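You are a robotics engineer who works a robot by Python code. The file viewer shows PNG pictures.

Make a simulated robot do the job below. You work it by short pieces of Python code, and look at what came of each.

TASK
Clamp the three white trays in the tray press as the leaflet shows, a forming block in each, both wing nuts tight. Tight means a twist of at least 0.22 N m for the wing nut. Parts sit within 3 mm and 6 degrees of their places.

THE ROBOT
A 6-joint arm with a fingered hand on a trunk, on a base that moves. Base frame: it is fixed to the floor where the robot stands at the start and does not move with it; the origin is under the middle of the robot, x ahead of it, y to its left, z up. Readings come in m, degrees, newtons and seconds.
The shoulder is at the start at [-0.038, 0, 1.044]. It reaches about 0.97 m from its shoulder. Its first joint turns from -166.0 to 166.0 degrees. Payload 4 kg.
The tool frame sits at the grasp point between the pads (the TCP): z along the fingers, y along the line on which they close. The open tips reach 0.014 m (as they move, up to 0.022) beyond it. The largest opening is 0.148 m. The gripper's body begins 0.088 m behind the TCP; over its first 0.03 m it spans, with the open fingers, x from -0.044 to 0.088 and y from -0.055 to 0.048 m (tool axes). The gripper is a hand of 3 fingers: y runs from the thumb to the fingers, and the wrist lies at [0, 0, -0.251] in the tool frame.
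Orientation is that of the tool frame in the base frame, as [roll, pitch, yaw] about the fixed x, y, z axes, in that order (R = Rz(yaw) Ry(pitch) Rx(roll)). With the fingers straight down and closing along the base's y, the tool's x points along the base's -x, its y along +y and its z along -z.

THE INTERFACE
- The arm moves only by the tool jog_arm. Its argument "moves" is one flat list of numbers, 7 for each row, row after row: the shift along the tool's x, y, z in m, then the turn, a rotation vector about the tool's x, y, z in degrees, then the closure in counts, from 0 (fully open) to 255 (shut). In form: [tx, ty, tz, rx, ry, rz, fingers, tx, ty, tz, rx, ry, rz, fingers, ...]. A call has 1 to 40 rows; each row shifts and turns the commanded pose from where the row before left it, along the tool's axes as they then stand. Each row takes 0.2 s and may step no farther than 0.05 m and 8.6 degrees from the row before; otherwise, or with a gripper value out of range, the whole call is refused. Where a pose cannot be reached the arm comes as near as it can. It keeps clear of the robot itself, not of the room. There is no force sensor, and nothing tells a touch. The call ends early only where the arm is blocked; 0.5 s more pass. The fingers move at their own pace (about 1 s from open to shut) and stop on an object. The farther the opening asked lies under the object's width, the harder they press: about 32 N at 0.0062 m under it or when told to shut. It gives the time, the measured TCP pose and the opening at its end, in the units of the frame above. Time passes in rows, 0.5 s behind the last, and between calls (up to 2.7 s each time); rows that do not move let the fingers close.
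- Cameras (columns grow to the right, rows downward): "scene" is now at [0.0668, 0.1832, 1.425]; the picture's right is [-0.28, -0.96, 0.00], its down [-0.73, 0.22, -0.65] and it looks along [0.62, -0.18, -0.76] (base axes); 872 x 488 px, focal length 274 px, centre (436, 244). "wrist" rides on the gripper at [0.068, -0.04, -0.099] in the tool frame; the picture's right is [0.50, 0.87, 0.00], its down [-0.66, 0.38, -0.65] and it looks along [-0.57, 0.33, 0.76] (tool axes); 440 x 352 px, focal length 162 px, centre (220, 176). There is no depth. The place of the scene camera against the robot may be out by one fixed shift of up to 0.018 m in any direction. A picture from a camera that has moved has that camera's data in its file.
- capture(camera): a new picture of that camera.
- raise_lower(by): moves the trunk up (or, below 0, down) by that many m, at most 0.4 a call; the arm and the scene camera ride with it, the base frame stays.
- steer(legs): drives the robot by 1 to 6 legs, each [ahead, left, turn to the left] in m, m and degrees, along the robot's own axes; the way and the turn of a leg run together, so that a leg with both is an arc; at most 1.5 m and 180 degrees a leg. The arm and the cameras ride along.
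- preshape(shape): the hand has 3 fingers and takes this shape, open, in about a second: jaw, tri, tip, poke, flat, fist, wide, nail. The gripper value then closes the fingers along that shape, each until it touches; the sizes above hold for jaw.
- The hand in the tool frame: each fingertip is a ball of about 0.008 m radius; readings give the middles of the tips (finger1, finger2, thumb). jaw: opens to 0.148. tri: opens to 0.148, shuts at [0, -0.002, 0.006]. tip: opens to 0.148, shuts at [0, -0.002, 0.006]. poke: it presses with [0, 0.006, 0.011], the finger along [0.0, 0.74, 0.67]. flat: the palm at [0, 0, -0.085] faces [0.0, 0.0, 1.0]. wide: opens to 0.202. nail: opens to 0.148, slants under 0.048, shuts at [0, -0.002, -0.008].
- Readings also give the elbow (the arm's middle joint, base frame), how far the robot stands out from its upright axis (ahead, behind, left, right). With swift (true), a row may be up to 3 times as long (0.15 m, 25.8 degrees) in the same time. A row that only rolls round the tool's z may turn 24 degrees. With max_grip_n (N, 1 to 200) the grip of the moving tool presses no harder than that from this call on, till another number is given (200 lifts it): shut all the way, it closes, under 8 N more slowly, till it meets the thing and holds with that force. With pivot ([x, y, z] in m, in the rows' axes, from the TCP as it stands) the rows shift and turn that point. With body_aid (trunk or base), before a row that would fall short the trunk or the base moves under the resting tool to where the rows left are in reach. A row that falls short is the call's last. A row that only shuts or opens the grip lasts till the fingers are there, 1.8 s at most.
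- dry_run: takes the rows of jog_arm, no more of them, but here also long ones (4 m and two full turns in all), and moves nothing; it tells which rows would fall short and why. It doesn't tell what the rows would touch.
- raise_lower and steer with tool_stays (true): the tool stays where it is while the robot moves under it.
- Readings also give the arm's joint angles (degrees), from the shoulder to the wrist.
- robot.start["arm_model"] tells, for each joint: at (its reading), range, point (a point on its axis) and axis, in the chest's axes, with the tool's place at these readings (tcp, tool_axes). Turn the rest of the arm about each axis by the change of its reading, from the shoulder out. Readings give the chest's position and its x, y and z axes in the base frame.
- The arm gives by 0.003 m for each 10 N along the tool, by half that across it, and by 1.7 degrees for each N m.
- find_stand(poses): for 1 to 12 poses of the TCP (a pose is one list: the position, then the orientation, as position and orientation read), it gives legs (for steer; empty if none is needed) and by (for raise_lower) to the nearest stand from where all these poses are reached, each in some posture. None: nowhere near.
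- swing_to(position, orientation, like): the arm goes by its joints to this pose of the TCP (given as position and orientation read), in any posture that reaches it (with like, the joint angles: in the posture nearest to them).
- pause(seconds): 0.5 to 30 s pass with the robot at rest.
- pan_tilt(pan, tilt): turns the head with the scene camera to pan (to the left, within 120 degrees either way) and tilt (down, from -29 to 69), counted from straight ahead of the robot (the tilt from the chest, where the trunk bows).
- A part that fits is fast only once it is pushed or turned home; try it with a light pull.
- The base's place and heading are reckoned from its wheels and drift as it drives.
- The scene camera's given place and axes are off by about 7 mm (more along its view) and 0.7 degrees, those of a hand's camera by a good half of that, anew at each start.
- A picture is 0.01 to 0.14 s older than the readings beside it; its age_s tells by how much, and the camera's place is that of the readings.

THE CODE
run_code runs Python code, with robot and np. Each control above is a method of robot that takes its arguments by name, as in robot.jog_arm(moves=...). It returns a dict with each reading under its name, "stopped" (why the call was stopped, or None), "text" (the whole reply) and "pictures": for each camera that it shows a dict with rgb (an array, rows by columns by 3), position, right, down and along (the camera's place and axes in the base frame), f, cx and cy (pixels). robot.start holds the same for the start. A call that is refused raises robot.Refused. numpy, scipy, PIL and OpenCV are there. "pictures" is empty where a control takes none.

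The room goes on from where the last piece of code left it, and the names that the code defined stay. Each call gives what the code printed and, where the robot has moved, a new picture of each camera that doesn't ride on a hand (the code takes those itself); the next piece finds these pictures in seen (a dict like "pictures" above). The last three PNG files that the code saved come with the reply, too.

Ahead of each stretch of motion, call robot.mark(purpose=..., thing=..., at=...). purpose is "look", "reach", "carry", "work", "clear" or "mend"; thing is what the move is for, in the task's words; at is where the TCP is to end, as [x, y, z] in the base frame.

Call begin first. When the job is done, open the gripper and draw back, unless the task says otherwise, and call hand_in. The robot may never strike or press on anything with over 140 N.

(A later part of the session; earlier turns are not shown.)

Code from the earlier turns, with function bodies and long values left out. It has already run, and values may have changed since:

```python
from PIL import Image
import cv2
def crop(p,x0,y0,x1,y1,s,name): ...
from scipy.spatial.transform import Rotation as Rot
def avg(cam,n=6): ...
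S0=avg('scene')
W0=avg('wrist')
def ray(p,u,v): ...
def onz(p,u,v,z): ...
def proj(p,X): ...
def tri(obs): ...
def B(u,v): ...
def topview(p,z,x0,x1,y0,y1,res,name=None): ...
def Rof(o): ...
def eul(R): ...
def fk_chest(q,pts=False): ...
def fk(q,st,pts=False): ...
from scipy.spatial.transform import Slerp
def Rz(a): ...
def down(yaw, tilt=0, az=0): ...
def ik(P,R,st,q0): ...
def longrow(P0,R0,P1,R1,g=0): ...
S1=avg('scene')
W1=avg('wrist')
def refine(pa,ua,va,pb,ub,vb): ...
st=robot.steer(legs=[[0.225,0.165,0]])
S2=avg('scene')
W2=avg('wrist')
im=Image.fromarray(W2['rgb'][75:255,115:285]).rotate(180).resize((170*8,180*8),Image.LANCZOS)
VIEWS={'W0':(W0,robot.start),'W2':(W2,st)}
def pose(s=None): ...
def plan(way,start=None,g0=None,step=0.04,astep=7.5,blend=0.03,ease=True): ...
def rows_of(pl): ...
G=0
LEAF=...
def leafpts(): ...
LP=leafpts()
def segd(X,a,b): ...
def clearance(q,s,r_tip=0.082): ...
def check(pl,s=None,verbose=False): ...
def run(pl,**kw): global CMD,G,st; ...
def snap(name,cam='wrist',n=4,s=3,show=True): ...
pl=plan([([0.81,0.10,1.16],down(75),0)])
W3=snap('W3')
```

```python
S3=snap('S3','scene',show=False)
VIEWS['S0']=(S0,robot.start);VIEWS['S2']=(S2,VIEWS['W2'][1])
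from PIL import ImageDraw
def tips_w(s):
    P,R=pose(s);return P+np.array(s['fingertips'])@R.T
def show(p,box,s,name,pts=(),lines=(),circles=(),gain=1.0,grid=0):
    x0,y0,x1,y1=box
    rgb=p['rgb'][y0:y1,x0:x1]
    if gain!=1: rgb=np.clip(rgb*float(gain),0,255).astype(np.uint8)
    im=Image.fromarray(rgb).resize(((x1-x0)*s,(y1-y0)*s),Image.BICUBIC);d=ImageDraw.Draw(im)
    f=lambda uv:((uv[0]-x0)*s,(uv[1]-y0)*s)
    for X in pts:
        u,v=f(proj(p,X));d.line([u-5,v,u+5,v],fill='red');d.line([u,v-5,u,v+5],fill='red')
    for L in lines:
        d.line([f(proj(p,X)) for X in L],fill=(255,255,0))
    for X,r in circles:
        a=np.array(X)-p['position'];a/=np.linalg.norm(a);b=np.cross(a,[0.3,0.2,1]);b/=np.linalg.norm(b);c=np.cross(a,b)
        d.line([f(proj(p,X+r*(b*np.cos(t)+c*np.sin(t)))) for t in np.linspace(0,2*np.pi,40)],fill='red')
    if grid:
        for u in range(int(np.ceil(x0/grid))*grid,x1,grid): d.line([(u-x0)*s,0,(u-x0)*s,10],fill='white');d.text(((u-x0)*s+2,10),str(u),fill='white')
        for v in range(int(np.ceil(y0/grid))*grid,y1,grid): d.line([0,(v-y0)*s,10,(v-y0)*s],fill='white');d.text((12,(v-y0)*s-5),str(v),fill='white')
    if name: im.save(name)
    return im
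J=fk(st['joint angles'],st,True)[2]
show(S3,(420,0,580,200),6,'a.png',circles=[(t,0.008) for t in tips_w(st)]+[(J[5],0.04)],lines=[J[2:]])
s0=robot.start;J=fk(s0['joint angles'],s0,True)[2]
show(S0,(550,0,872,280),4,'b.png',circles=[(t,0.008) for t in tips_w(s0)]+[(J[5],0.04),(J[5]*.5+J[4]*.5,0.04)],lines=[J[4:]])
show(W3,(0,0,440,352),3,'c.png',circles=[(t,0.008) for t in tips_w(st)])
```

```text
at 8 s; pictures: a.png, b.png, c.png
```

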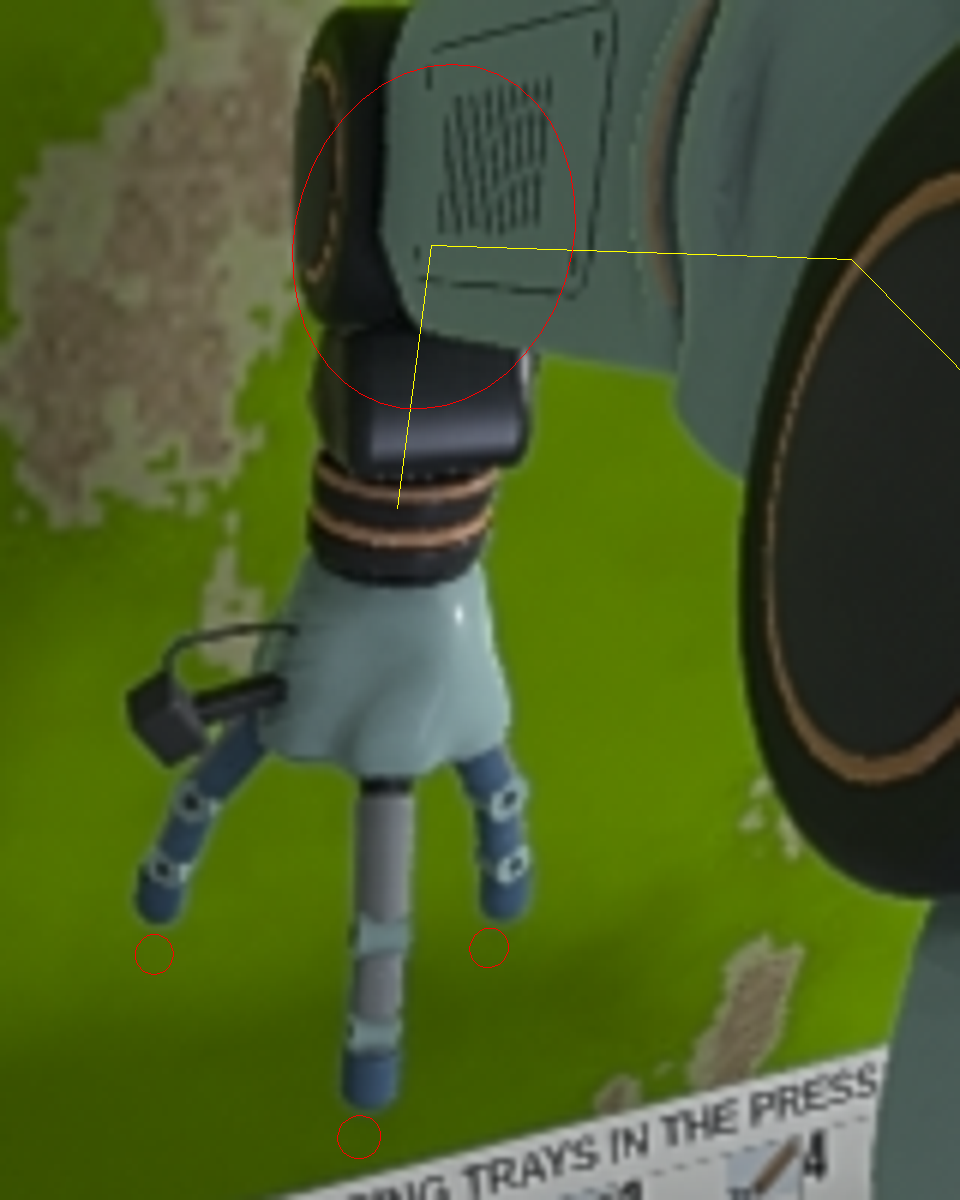

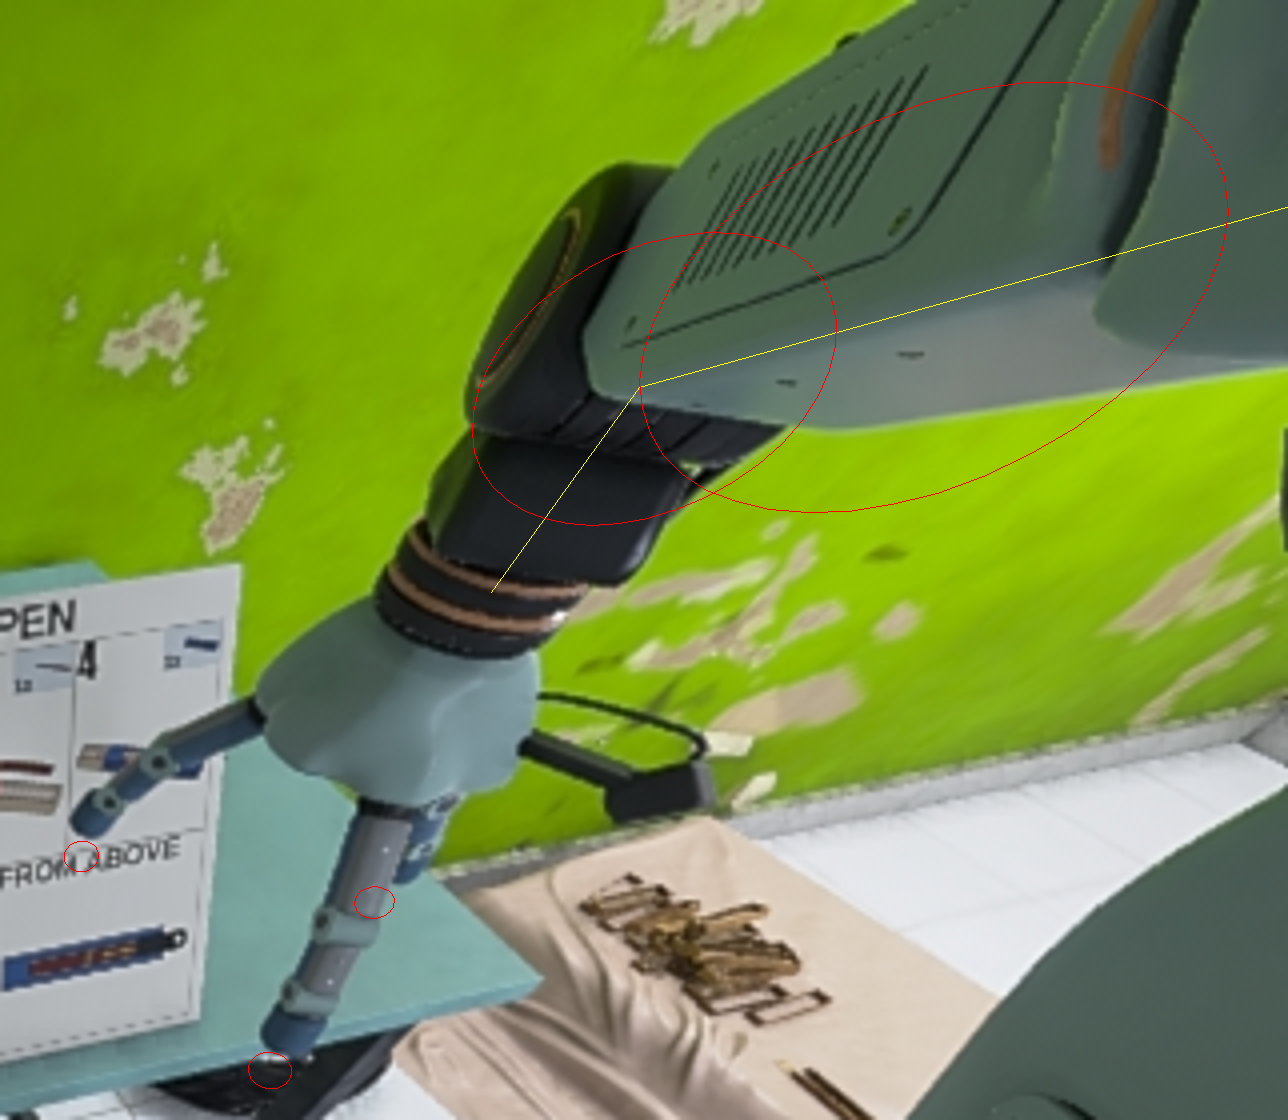

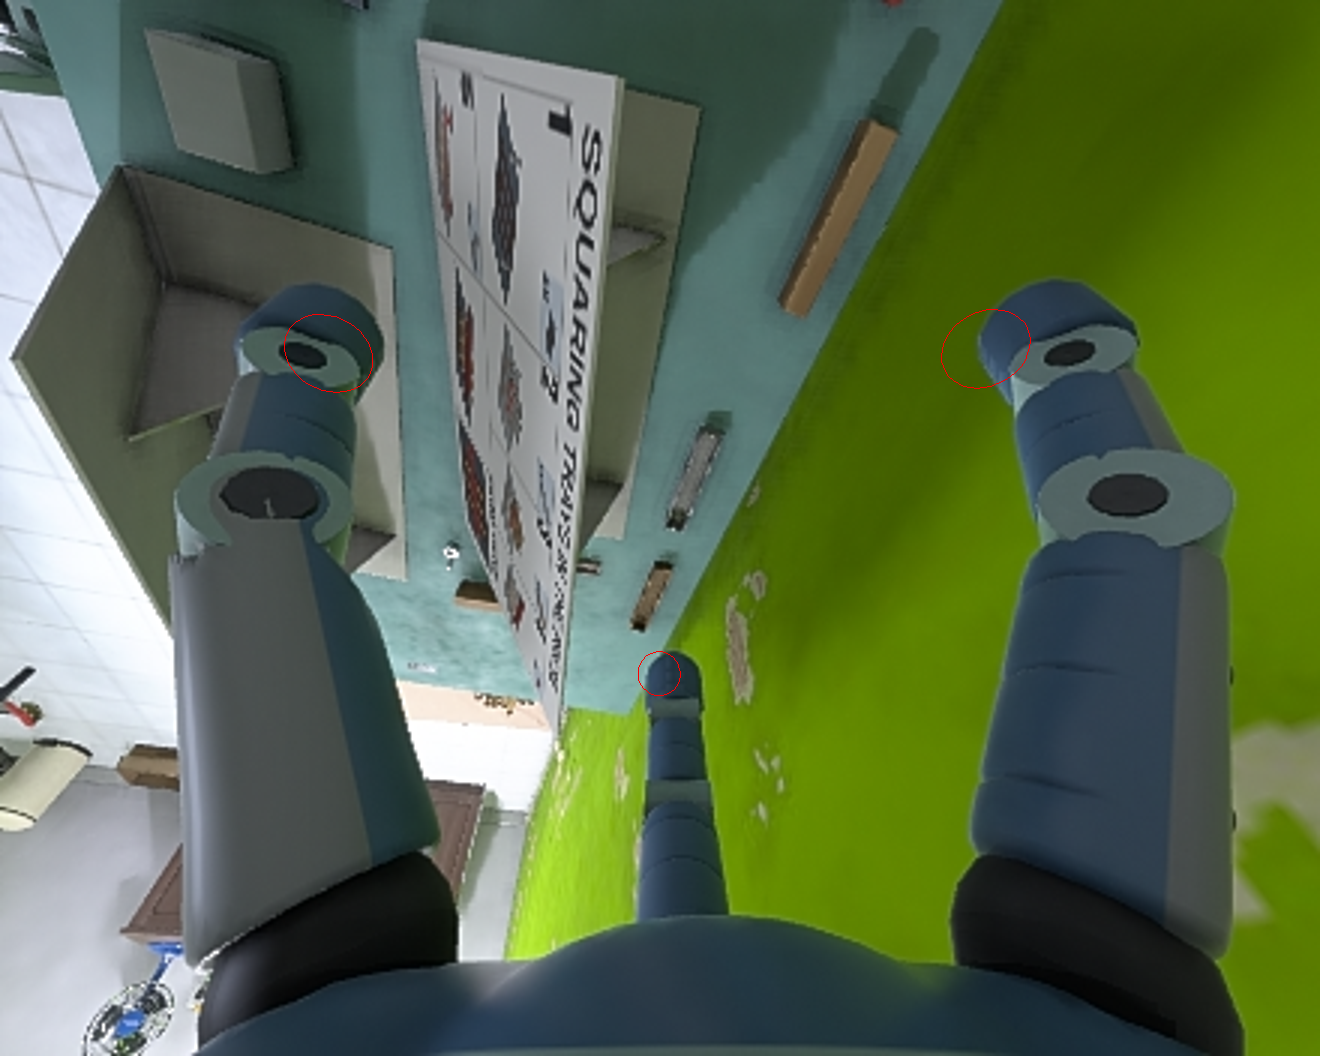

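```python
from scipy.sparse import lil_matrix
VIEWS['S1']=(S1,None);VIEWS['W1']=(W1,None)
STAND={'S0':0,'S1':0,'W0':0,'W1':0}
CAL={'s':np.zeros(6),'w':np.zeros(6),'stand':{0:np.zeros(3)},'view':{}}
CURSTAND=1;REFSTAND=1
for k in ('S2','S3','W2','W3'):STAND[k]=1
PIV={0:np.array([0,0,0.]),1:np.array([0.225,0.17,0.])}
def corrected(name,cal=None,world=True,viewcorr=True):
    cal=cal or CAL;p=VIEWS[name][0]
    A=np.stack([p['right'],p['down'],p['along']],1);U,_,Vt=np.linalg.svd(A);A=U@Vt
    c=cal['s'] if name[0]=='S' else cal['w']
    pos=p['position']+A@c[:3];A=A@Rot.from_rotvec(c[3:]).as_matrix()
    if viewcorr and name in cal['view']:
        v=cal['view'][name];pos=pos+v[:3];A=Rot.from_rotvec(v[3:]).as_matrix()@A
    k=STAND[name]
    if world and k in cal['stand']:
        d=cal['stand'][k];Q=Rot.from_rotvec([0,0,d[2]]).as_matrix();pos=PIV[k]+Q@(pos-PIV[k])+[d[0],d[1],0];A=Q@A
    return dict(p,position=pos,right=A[:,0],down=A[:,1],along=A[:,2])
sift=cv2.SIFT_create(contrastThreshold=0.02)
FEAT={}
def feats(name):
    if name not in FEAT:
        g=cv2.cvtColor(VIEWS[name][0]['rgb'],cv2.COLOR_RGB2GRAY);g=cv2.resize(g,None,fx=2,fy=2,interpolation=cv2.INTER_CUBIC)
        k,d=sift.detectAndCompute(g,None);FEAT[name]=((np.array([x.pt for x in k])+0.25)/2,d)
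    return FEAT[name]
def match(a,b,gate=8,ratio=0.75):
    (ka,da),(kb,db)=feats(a),feats(b);pa,pb=corrected(a),corrected(b);out=[]
    for m,n in cv2.BFMatcher().knnMatch(da,db,k=2):
        if m.distance<ratio*n.distance:
            ua,ub=ka[m.queryIdx],kb[m.trainIdx]
            if a[0]==b[0] and np.linalg.norm(ua-ub)<1.5: continue
            try:X,res=tri([(pa,*ua),(pb,*ub)])
            except: continue
            if max(np.abs(res).max(),0)<gate and 0.3<X[0]<1.1 and -0.8<X[1]<0.65 and 0.74<X[2]<1.5 and (X-pa['position'])@pa['along']>0.05: out.append({a:tuple(ua),b:tuple(ub)})
    return list({(round(o[a][0],1),round(o[a][1],1)):o for o in out}.values())
names=['S0','S1','S2','W0','W1','W2','W3'];AUTO=[]
for i,a in enumerate(names):
    for b in names[i+1:]:
        m=match(a,b);AUTO+=m;print(a,b,len(m),end=' | ')
c=lambda x0,y0,s,u,v:(x0+u/s,y0+v/s)
w3=lambda u,v:(u/3,v/3)
MAN={'L1TL':dict(S0=c(360,95,9,28,288),S1=c(250,130,5,607,181),S2=c(300,140,4,601,255),W1=w3(783,858),W2=w3(797,749),W3=w3(616,76)),
'L1TR':dict(S0=c(360,95,9,1322,62),S2=c(300,140,4,1141,120),W1=w3(424,801),W3=w3(559,738)),
'L1BL':dict(S0=c(360,95,9,280,1265),S1=c(250,130,5,727,640),S2=c(300,140,4,666,652),W3=w3(417,40)),
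'L2TL':dict(S0=c(350,90,5,459,377),S1=c(250,130,5,951,378),S2=c(530,170,8,124,703),W1=w3(816,764),W2=w3(865,493),W3=w3(12,357)),
'L2BL':dict(S0=c(350,90,5,527,980),S1=c(250,130,5,1011,880),S2=c(300,140,4,976,905),W0=w3(897,535),W1=w3(859,463),W2=w3(914,128)),
'L2BR':dict(S0=c(350,90,5,1250,825),W0=w3(418,256),W1=w3(476,221)),
'L2TR':dict(S0=c(350,90,5,1301,255),W0=w3(33,818)),
'st1':dict(S1=c(250,130,5,660,452),S2=c(300,140,4,570,460),W3=w3(700,106)),
'st2':dict(S0=c(350,90,5,437,716),S1=c(250,130,5,932,631),S2=c(300,140,4,850,643),W3=w3(392,249)),
'tabFL':dict(S1=c(250,130,5,42,1150),W2=w3(1259,446)),
'plateFR':dict(S0=B(1018,853),S1=c(250,130,5,769,907),S2=c(300,140,4,754,936),W1=w3(927,526),W2=w3(1011,267)),
}
KNOWN=[]
for uv,X in zip([(157,904),(503,900),(369,1087)],tips_w(st)):KNOWN.append(('S3',c(420,0,6,*uv),X,0.7))
for uv,X in zip([(283,1038),(91,821),(405,868)],tips_w(robot.start)):KNOWN.append(('S0',c(550,0,4,*uv),X,0.7))
KNOWN.append(('W3',w3(674,674),tips_w(st)[1],0.7))
def BA(tracks,known,sig=0.5,fixcal=False):
    global CAL
    vs=sorted({v for t,_ in tracks for v in t});sts=sorted({STAND[v] for v in vs}-{REFSTAND})
    X0=np.array([tri([(corrected(v),*uv) for v,uv in t.items()])[0] for t,_ in tracks])
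    x0=np.r_[CAL['s'],CAL['w'],np.ravel([CAL['stand'].get(k,np.zeros(3)) for k in sts]),np.ravel([CAL['view'].get(v,np.zeros(6)) for v in vs]),X0.ravel()]
    n1=12+3*len(sts);n2=n1+6*len(vs)
    ob={v:(np.array([i for i,(t,_) in enumerate(tracks) if v in t]),np.array([t[v] for t,_ in tracks if v in t]),np.array([s for t,s in tracks if v in t])) for v in vs}
    def unpack(x): return {'s':x[:6],'w':x[6:12],'stand':{k:x[12+3*i:15+3*i] for i,k in enumerate(sts)},'view':{v:x[n1+6*i:n1+6*i+6] for i,v in enumerate(vs)}}
    pri=np.r_[[.015]*3,[.012]*3,[.005]*3,[.007]*3,[.01,.01,.02]*len(sts),([.0005]*3+[.0015]*3)*len(vs)]
    def f(x):
        cal=unpack(x);X=x[n2:].reshape(-1,3);r=[]
        for v in vs:
            i,uv,s=ob[v];e=(proj(corrected(v,cal),X[i])-uv)/s[:,None];n=np.linalg.norm(e,axis=1,keepdims=True)+1e-9
            r.append((e*np.sqrt(4*np.log1p(n**2/4))/n).ravel())
        for v,uv,P,s in known:r.append((proj(corrected(v,cal,False,False),P)-uv)/s)
        r.append(x[:n2]/pri);return np.concatenate(r)
    x=x0.copy();lam=1e-3;r=f(x)
    pid=np.concatenate([np.repeat(ob[v][0],2) for v in vs])
    for it in range(40):
        Jm=np.zeros((len(r),len(x)))
        for j in range(n2):
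            d=np.zeros(len(x));d[j]=1e-6;Jm[:,j]=(f(x+d)-r)/1e-6
        for k in range(3):
            d=np.zeros(len(x));d[n2+k::3]=1e-6;Jm[np.arange(len(pid)),n2+3*pid+k]=((f(x+d)-r)/1e-6)[:len(pid)]
        H=Jm.T@Jm;g=Jm.T@r
        for _ in range(8):
            dx=-np.linalg.solve(H+lam*np.diag(np.diag(H))+1e-6*np.eye(len(x)),g);r2=f(x+dx)
            if r2@r2<r@r: lam/=10;break
            lam*=10
        else: break
        done=r@r-r2@r2<1e-2;x+=dx;r=r2
        if done:break
    CAL=unpack(x);sd=np.sqrt(np.diag(np.linalg.inv(H+1e-6*np.eye(len(x)))))
    print('\ncost',r@r,len(r)-len(x));print('scene',CAL['s'],sd[:6]);print('wrist',CAL['w'],sd[6:12]);print(CAL['stand'])
    print('known',[np.round(proj(corrected(v,None,False,False),P)-uv,1) for v,uv,P,s in known])
    return x[n2:].reshape(-1,3)
X=BA([(t,0.5) for t in MAN.values()]+[(t,0.5) for t in AUTO],KNOWN)
for k,x in zip(MAN,X):print(k,x,[np.round(proj(corrected(v),x)-uv,1).tolist() for v,uv in MAN[k].items()])
```

```text
S0 S1 495 | S0 S2 338 | S0 W0 44 | S0 W1 122 | S0 W2 120 | S0 W3 5 | S1 S2 454 | S1 W0 31 | S1 W1 108 | S1 W2 104 | S1 W3 6 | S2 W0 24 | S2 W1 62 | S2 W2 63 | S2 W3 10 | W0 W1 134 | W0 W2 27 | W0 W3 3 | W1 W2 58 | W1 W3 5 | W2 W3 7 | 
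cost 3423.51386984111 2291
scene [ 0.0062  0.0118  0.0061 -0.0057 -0.014   0.0046] [0.0022 0.0015 0.0017 0.0019 0.0027 0.0026]
wrist [-0.0073 -0.0009  0.0051 -0.0055  0.0026  0.007 ] [0.0009 0.0006 0.0009 0.0014 0.0026 0.0028]
{0: array([ 0.0049,  0.0039, -0.0012])}
known [array([0.6, 1.2]), array([-0.4,  0.2]), array([-0.2,  0.6]), array([ 1.1, -0.5]), array([0.8, 0.4]), array([-2.4, -0.2]), array([1.6, 0.9])]
L1TL [0.771  0.1761 1.0701] [[-0.2, 0.2], [-0.1, 0.4], [-0.1, 0.8], [0.1, 0.5], [-0.3, 0.8], [0.0, 0.1]]
L1TR [ 0.8005 -0.2385  1.0665] [[-0.7, 0.1], [-0.2, 0.4], [-1.9, -0.4], [-1.1, 2.0]]
L1BL [0.6269 0.1652 0.8058] [[0.4, -0.2], [0.4, 0.1], [-0.0, -0.0], [0.1, -0.4]]
L2TL [0.553  0.0326 1.0675] [[-0.2, 0.2], [-0.2, 0.1], [0.5, 0.4], [-0.4, -0.8], [-0.2, 0.9], [-4.3, 4.5]]
L2BL [0.4045 0.0414 0.8094] [[-0.2, 0.2], [-0.1, -0.1], [-0.2, 0.2], [0.0, 1.0], [-1.0, 0.3], [-0.2, -0.7]]
L2BR [ 0.3853 -0.3734  0.8075] [[-0.1, -0.2], [0.0, -0.1], [0.0, 0.1]]
L2TR [ 0.5361 -0.3846  1.0623] [[0.0, -0.0], [0.0, -0.0]]
st1 [0.8148 0.18   0.8085] [[0.3, -0.1], [0.4, 0.1], [0.2, -0.3]]
st2 [0.5973 0.0319 0.8026] [[-0.1, 0.2], [0.2, -0.0], [-0.4, -0.2], [-0.1, 0.2]]
tabFL [0.4037 0.5681 0.8064] [[0.2, 0.2], [0.0, 0.3]]
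plateFR [0.4272 0.1803 0.8103] [[0.1, 0.2], [-0.2, 0.2], [0.3, -0.2], [0.5, 0.2], [-0.3, 0.1]]
at 8 s; pictures: none, as the robot has not moved
```

```python
C=corrected
def top(name,z,x0,x1,y0,y1,res,gain=1.0,grid=0.02,lines=(),gamma=1.0):
    p=C(name);im=topview(p,z,x0,x1,y0,y1,res)
    im=Image.fromarray(np.clip(255*(im/255.*gain)**gamma,0,255).astype(np.uint8));d=ImageDraw.Draw(im)
    for x in np.arange(np.ceil(x0/grid)*grid,x1,grid): v=(x1-x)/res;d.line([0,v,8,v],fill='yellow');d.text((10,v-5),'%.3f'%x,fill='yellow')
    for y in np.arange(np.ceil(y0/grid)*grid,y1,grid): u=(y1-y)/res;d.line([u,0,u,8],fill='yellow');d.text((u-12,10),'%.3f'%y,fill='yellow')
    for L in lines: d.line([((y1-X[1])/res,(x1-X[0])/res) for X in L],fill='red')
    return im
def sheet(ims,name,cols=2):
    w=max(i.width for i in ims);h=max(i.height for i in ims);n=len(ims);rows=(n+cols-1)//cols
    o=Image.new('RGB',(w*min(cols,n),h*rows))
    for k,i in enumerate(ims):o.paste(i,((k%cols)*w,(k//cols)*h))
    o.save(name)
sheet([top(n,0.82,0.41,0.64,0.15,0.50,0.0004,gain=1.8) for n in ('S0','S1','S2','S3')],'a.png')
sheet([top(n,0.823,0.68,0.98,0.20,0.56,0.0004,gain=1.8) for n in ('S0','S2')],'b.png')
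```

```text
at 8 s; pictures: a.png, b.png
```

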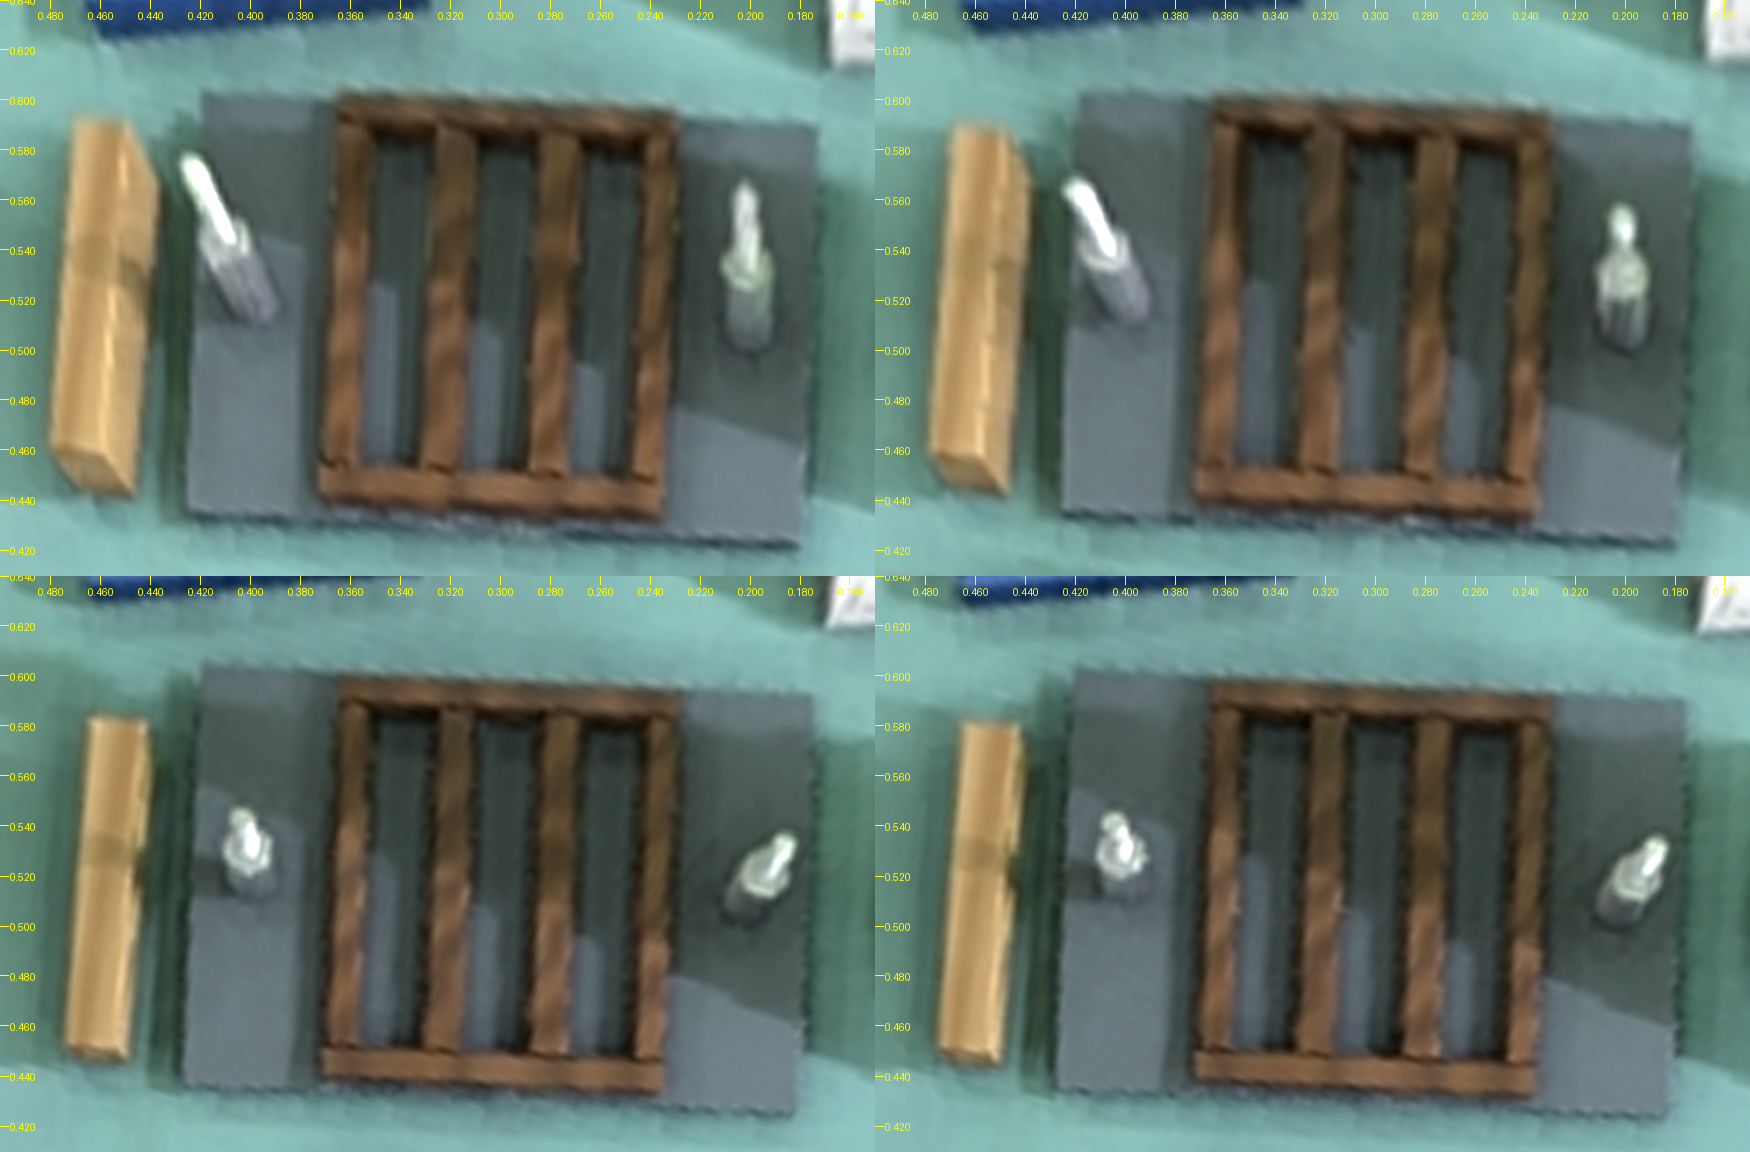

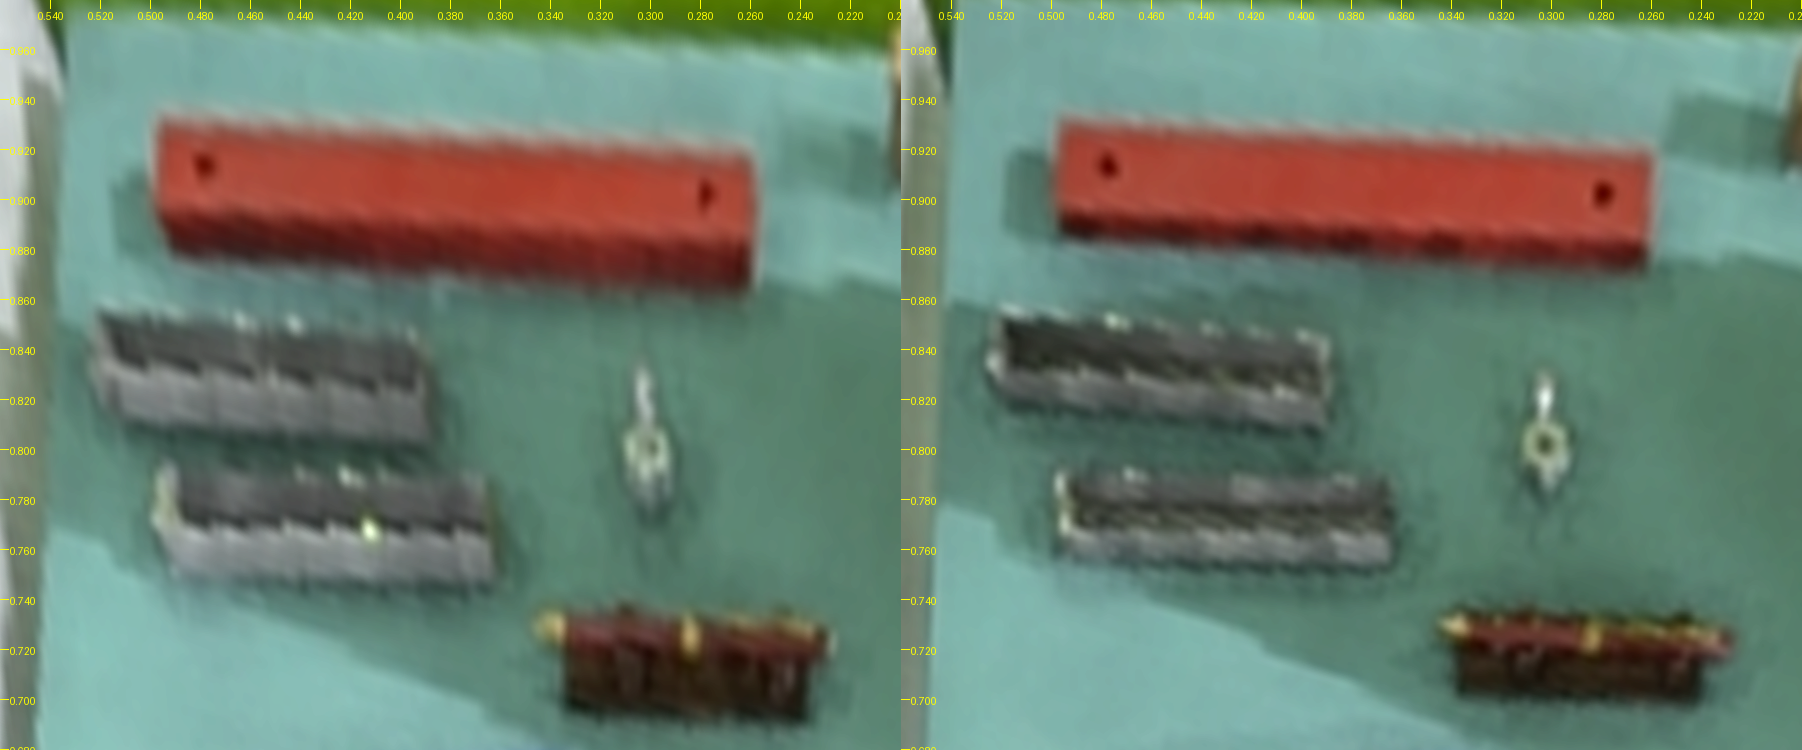

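```python
LEAF=[np.array([[0.627,0.165,0.806],[0.773,0.177,1.070],[0.803,-0.240,1.070],[0.657,-0.252,0.806]]),np.array([[0.405,0.041,0.806],[0.555,0.033,1.070],[0.538,-0.385,1.070],[0.385,-0.374,0.806]])];LP=leafpts()
def snap(name,cam='wrist',n=4,s=3,show=True):
    p=avg(cam,n);VIEWS[name]=(p,st);STAND[name]=CURSTAND;FEAT.pop(name,None)
    if show: Image.fromarray(p['rgb']).resize((p['rgb'].shape[1]*s,p['rgb'].shape[0]*s),Image.LANCZOS).save(name+'.png')
    return p
pl=plan([([0.80,0.33,1.13],down(83),60),([0.783,0.431,0.98],down(88),130),([0.783,0.431,0.885],down(88),140)],blend=0.06)
check(pl);print(robot.dry_run(moves=rows_of(pl))['text'])
robot.mark(purpose='reach',thing='first white tray',at=[0.783,0.431,0.826])
run(pl);W4=snap('W4');S4=snap('S4','scene',show=False)
```

```text
rows 14 ik err 0.0 leaflet clearance ('f2', np.float64(0.071), array([0.804, 0.241, 1.142])) q end [-25.  54.   0.  74.  -2.  48.  28.]
every row is in reach
fingertips at the last pose, as now bent (base frame): [[0.826, 0.501, 0.88], [0.821, 0.359, 0.879], [0.7, 0.434, 0.879]]
t 11.2 pos [0.7831 0.4316 0.8847] ori [-179.9, -0.2, 88.1] err mm [ 0.1  0.6 -0.3] deg [0.2  0.09 0.1 ] open 0.0678 tips [[0.0362, 0.0211, 0.005], [-0.0359, 0.021, 0.0049], [0.0004, -0.0415, 0.0058]] q [-24.6, 54.0, 0.0, 74.1, -1.9, 48.3, 27.8]
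at 11 s; pictures: scene, W4.png
```

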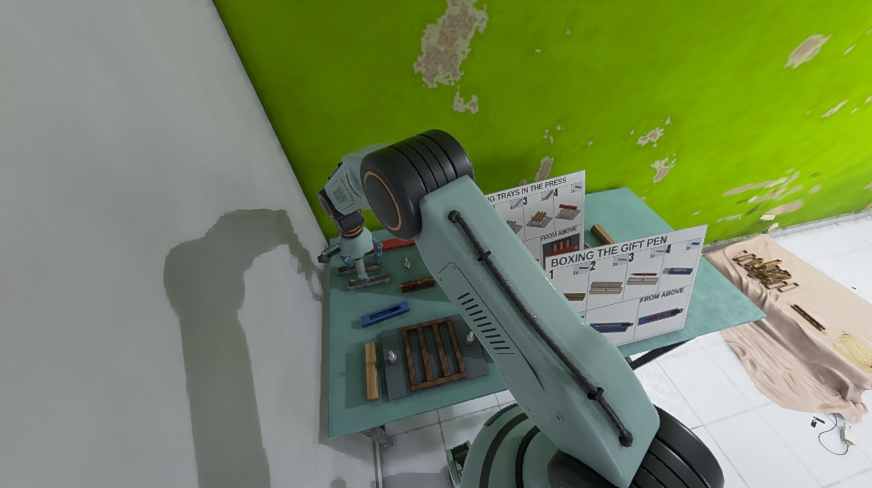

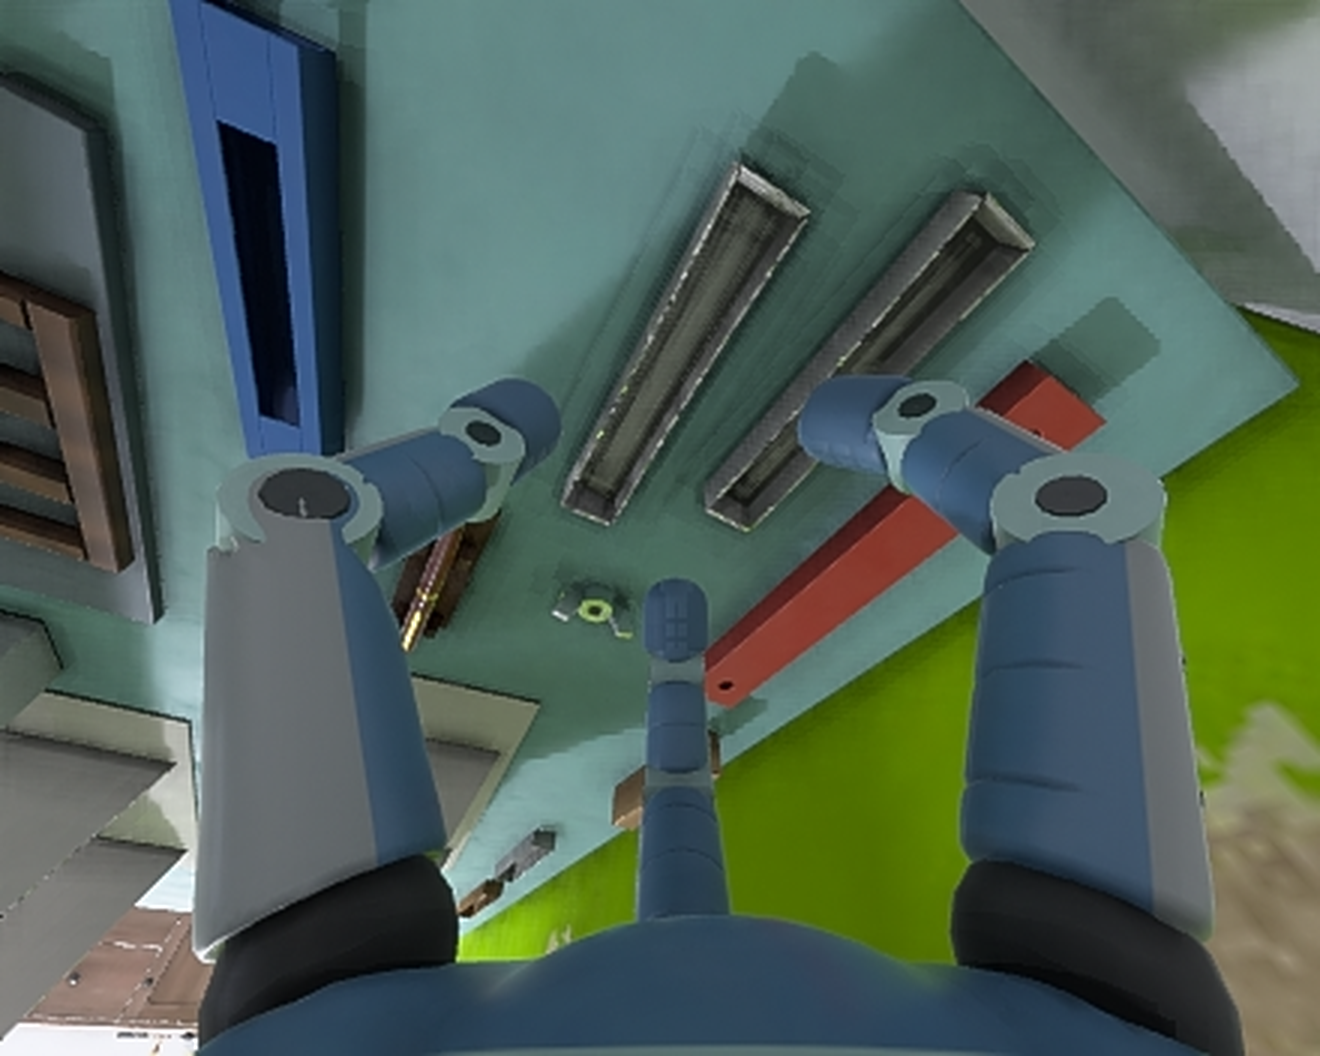

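```python
show(C('W4'),(170,40,360,220),7,'a.png',circles=[(t,0.008) for t in tips_w(st)],gain=1.4,grid=10)
show(C('W4'),(0,10,130,240),6,'b.png',gain=1.4,grid=10)
show(C('S4'),(310,205,430,305),11,'c.png',circles=[(t,0.008) for t in tips_w(st)],gain=1.6,grid=10)
```

```text
at 11 s; pictures: a.png, b.png, c.png
```

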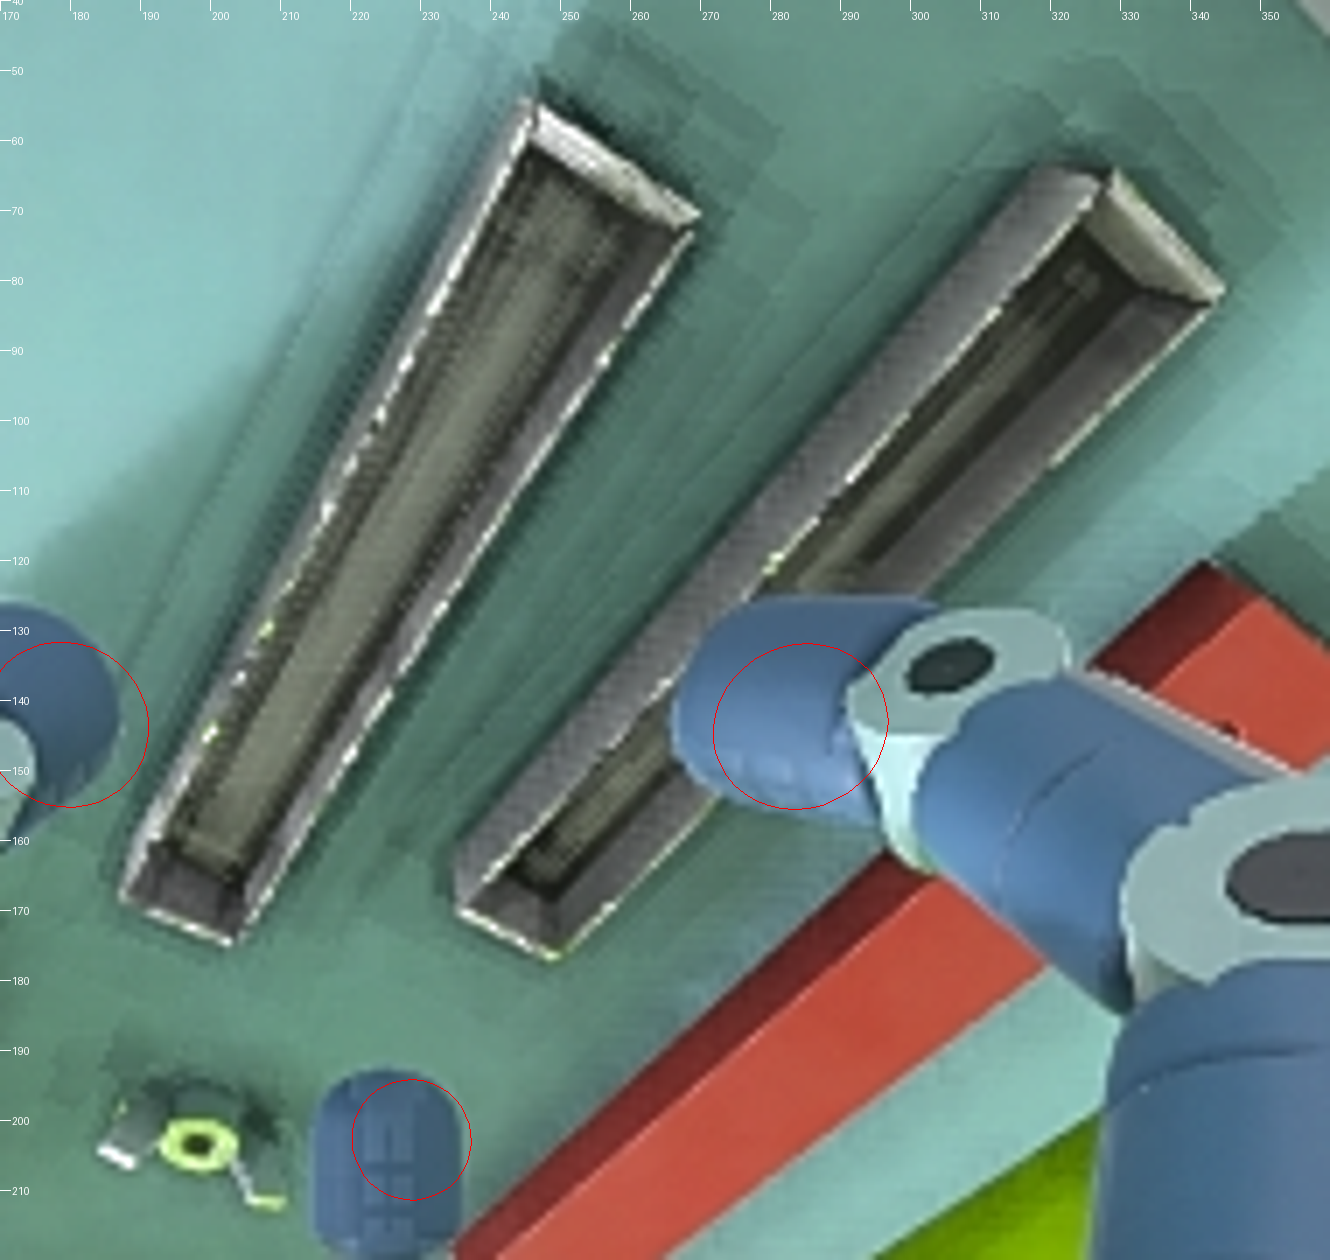

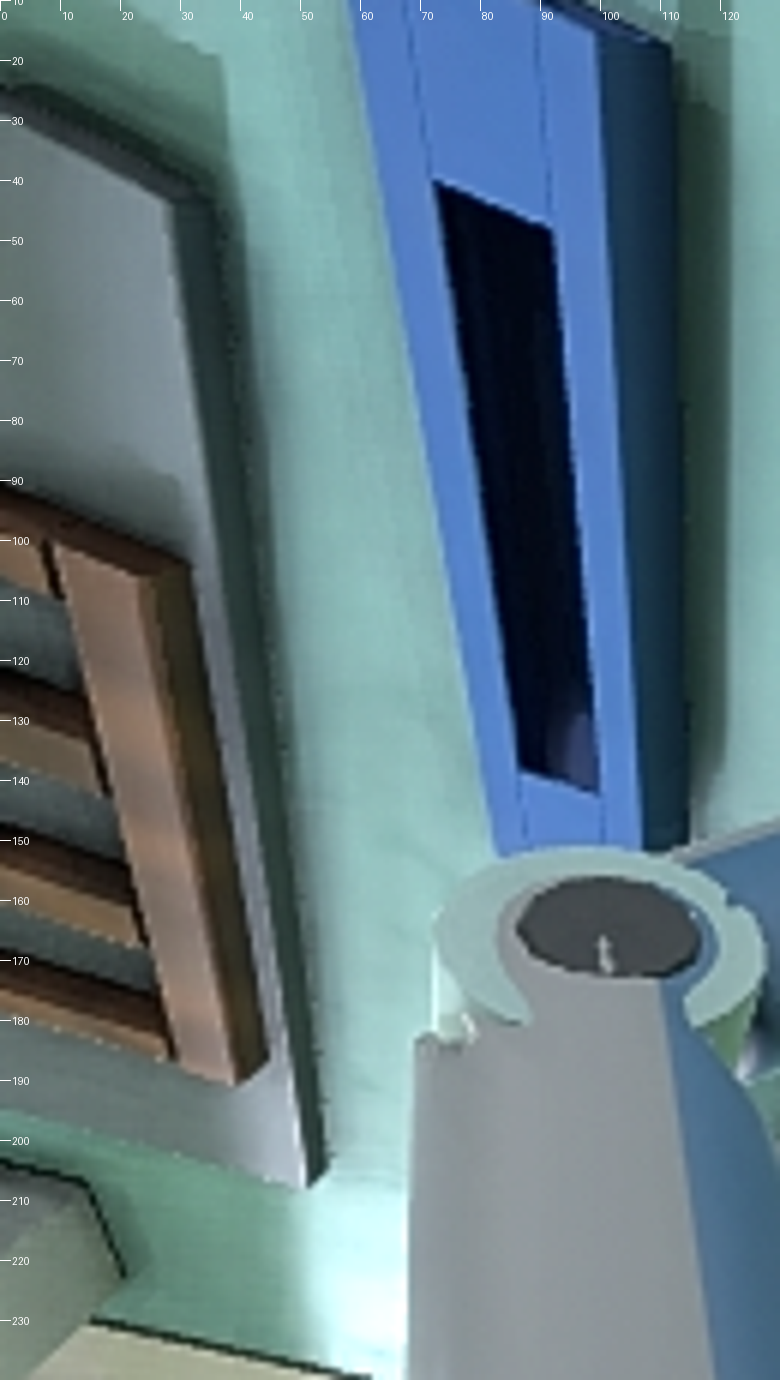

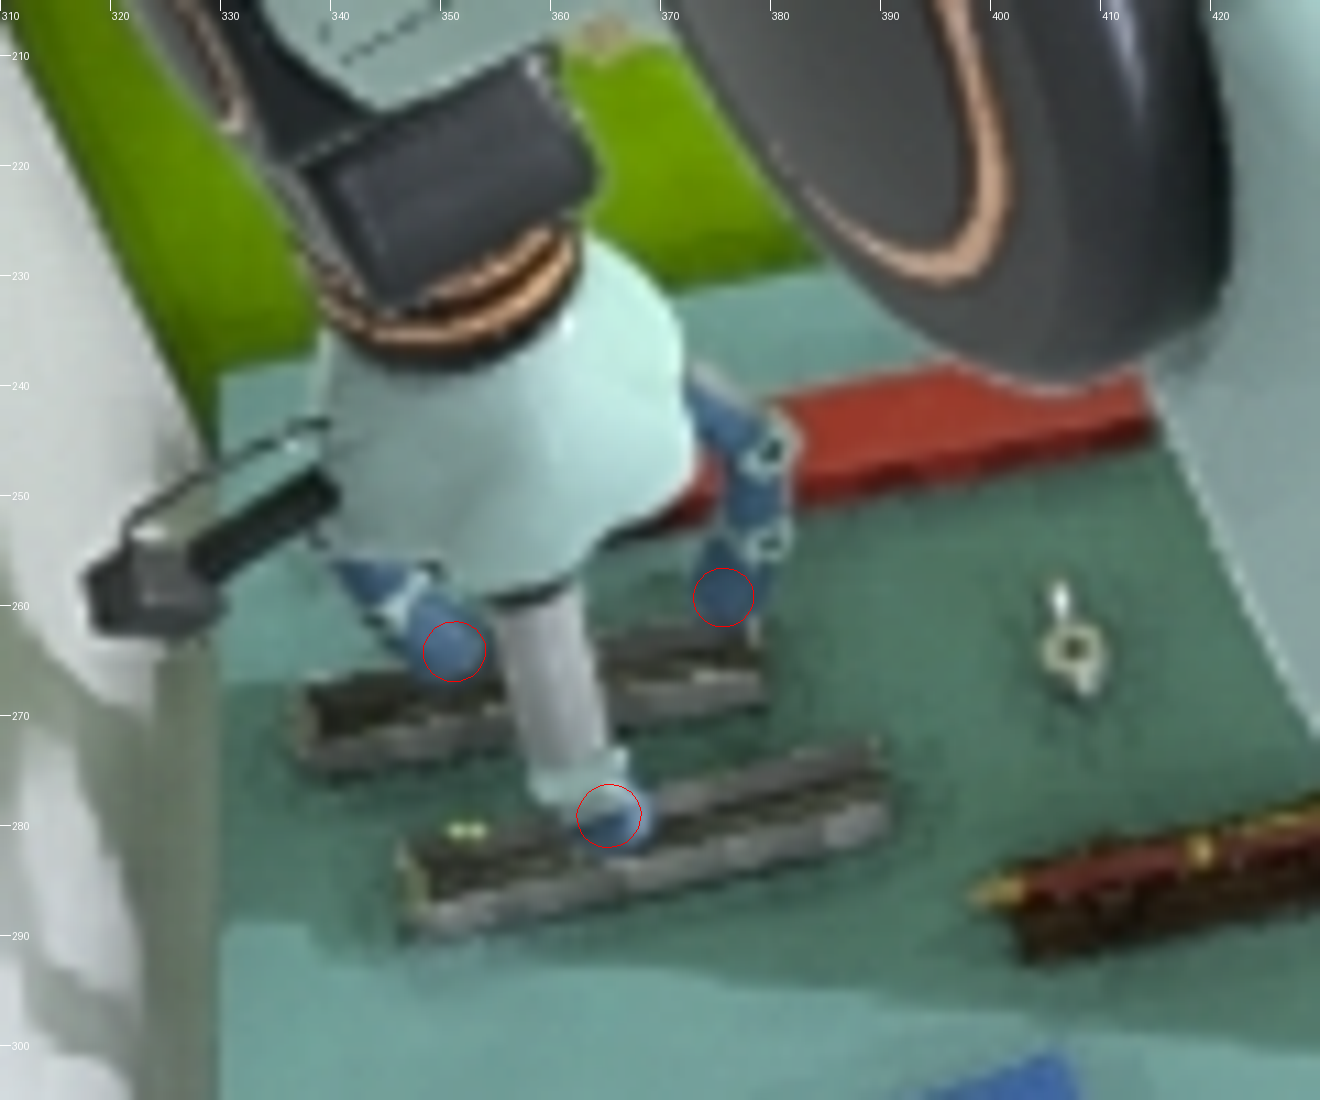

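```python
def fromtop(name,z,x1,y1,res,u,v,cal=None): return tuple(proj(C(name),[x1-v*res,y1-u*res,z]))
a7=lambda u,v:c(170,40,7,u,v);b6=lambda u,v:c(0,10,6,u,v)
T0=lambda u,v:fromtop('S0',0.823,0.98,0.56,0.0004,u,v);T2=lambda u,v:fromtop('S2',0.823,0.98,0.56,0.0004,u-901,v)
P_=lambda n,u,v:fromtop(n,0.82,0.64,0.50,0.0004,u%875,v%576)
MAN.update({'nut1':dict(S0=T0(647,449),S2=T2(1545,444),W4=a7(198,1144)),
'barholeR':dict(S0=T0(706,194),S2=T2(1603,192),W4=w3(726,686)),
'barLnear':dict(S0=T0(157,205),S2=T2(1057,208),W4=a7(1258,596)),
'barLfar':dict(S0=T0(159,119),S2=T2(1060,120),W4=w3(1106,421)),
'plateBL':dict(S0=P_('S0',201,92),S1=P_('S1',1079,92),S2=P_('S2',201,666),W4=b6(168,204)),
'plateBR':dict(S0=P_('S0',819,125),S1=P_('S1',1693,125),S2=P_('S2',814,695),W4=b6(306,1188)),
'frameBL':dict(S0=P_('S0',337,92),S1=P_('S1',1213,95),S2=P_('S2',338,675),W4=b6(140,575)),
'frameBR':dict(S0=P_('S0',678,112),S1=P_('S1',1553,112),S2=P_('S2',679,689),W4=b6(233,1087)),
})
MAN['st1']['W4']=w3(541,702);MAN['st2']['W4']=w3(190,720)
MAN['L2TL'].pop('W3')
s4=VIEWS['W4'][1]
KNOWN+= [('W4',(281.7,140.7),tips_w(s4)[0],1.0),('W4',(225.2,202),tips_w(s4)[1],0.6),('W4',(171.5,141.3),tips_w(s4)[2],1.0)]
KNOWN+= [('S4',c(310,205,11,449,648),tips_w(s4)[0],0.5),('S4',c(310,205,11,727,594),tips_w(s4)[1],0.5)]
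rng=np.random.default_rng(0)
A1=[t for t in AUTO if any(k[0]=='W' for k in t)];A2=[t for t in AUTO if all(k[0]=='S' for k in t)]
AUTO=[A1[i] for i in rng.permutation(len(A1))[:260]]+[A2[i] for i in rng.permutation(len(A2))[:120]]
def doBA():
    X=BA([(t,0.4) for t in MAN.values()]+[(t,0.6) for t in AUTO],KNOWN)
    global PT;PT=dict(zip(MAN,X))
    for k,x in PT.items():print(k,x,np.round(max(np.abs(proj(C(v),x)-uv).max() for v,uv in MAN[k].items()),1))
doBA()
for z in (0.82,0.825,0.83):
    print(z,'A',[onz(C('W4'),*a7(*uv),z)[:2] for uv in [(528,100),(699,222),(238,946),(120,895)]])
    print(z,'B',[onz(C('W4'),*a7(*uv),z)[:2] for uv in [(1107,168),(1225,295),(556,962),(456,908)]])
print('plate bottom',onz(C('W4'),*b6(212,202),0.805),onz(C('W4'),*b6(328,1168),0.805))
sheet([top(n,0.825,0.73,0.88,0.34,0.54,0.00025,gain=1.6) for n in ('S0','S2','W4','S1')],'a.png')
```

```text
cost 914.1631677360299 495
scene [ 0.0019  0.0128  0.0079 -0.0058 -0.0078  0.0018] [0.0019 0.0016 0.001  0.0022 0.0023 0.0018]
wrist [-0.003   0.0013  0.0061  0.0008 -0.0068  0.0067] [0.0005 0.0004 0.0007 0.0016 0.0022 0.002 ]
{0: array([ 0.0038,  0.004 , -0.0013])}
known [array([0.9, 0.5]), array([-0.1, -0.1]), array([0.2, 0.1]), array([ 1.7, -0.7]), array([1.2, 0.2]), array([-2.2, -0.2]), array([-0.8,  0.4]), array([-1.7,  0.8]), array([ 0.5, -0.3]), array([3. , 0.1]), array([-0.2, -0.2]), array([-0.9, -0.2])]
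L1TL [0.7737 0.1758 1.065 ] 1.3
L1TR [ 0.8033 -0.242   1.0624] 3.3
L1BL [0.6253 0.1654 0.803 ] 0.2
L2TL [0.5516 0.0335 1.066 ] 0.8
L2BL [0.4032 0.0408 0.8072] 1.2
L2BR [ 0.382  -0.3722  0.81  ] 0.3
L2TR [ 0.5339 -0.3824  1.0633] 0.0
st1 [0.8162 0.1797 0.8011] 0.2
st2 [0.5953 0.0314 0.7997] 0.5
tabFL [0.4053 0.5706 0.7968] 0.2
plateFR [0.4266 0.1799 0.8067] 0.5
nut1 [0.807  0.3012 0.8116] 0.1
barholeR [0.9044 0.2772 0.8158] 0.2
barLnear [0.8976 0.4968 0.8154] 0.2
barLfar [0.9318 0.4953 0.8162] 0.1
plateBL [0.6073 0.4197 0.8089] 0.5
plateBR [0.5945 0.1721 0.8088] 0.3
frameBL [0.5998 0.3639 0.8172] 0.4
frameBR [0.5926 0.2281 0.8182] 0.1
0.82 A [array([0.7669, 0.4962]), array([0.7914, 0.4959]), array([0.7887, 0.3665]), array([0.7654, 0.3677])]
0.82 B [array([0.83 , 0.522]), array([0.8539, 0.5199]), array([0.8428, 0.3905]), array([0.8197, 0.3928])]
0.825 A [array([0.7662, 0.4962]), array([0.7899, 0.4959]), array([0.7873, 0.3706]), array([0.7647, 0.3717])]
0.825 B [array([0.8273, 0.5212]), array([0.8505, 0.5192]), array([0.8398, 0.3938]), array([0.8173, 0.3961])]
0.83 A [array([0.7655, 0.4962]), array([0.7885, 0.4959]), array([0.786 , 0.3747]), array([0.764 , 0.3758])]
0.83 B [array([0.8246, 0.5204]), array([0.8471, 0.5184]), array([0.8367, 0.3971]), array([0.815 , 0.3993])]
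plate bottom [0.6097 0.4209 0.805 ] [0.5979 0.179  0.805 ]
at 11 s; pictures: a.png
```

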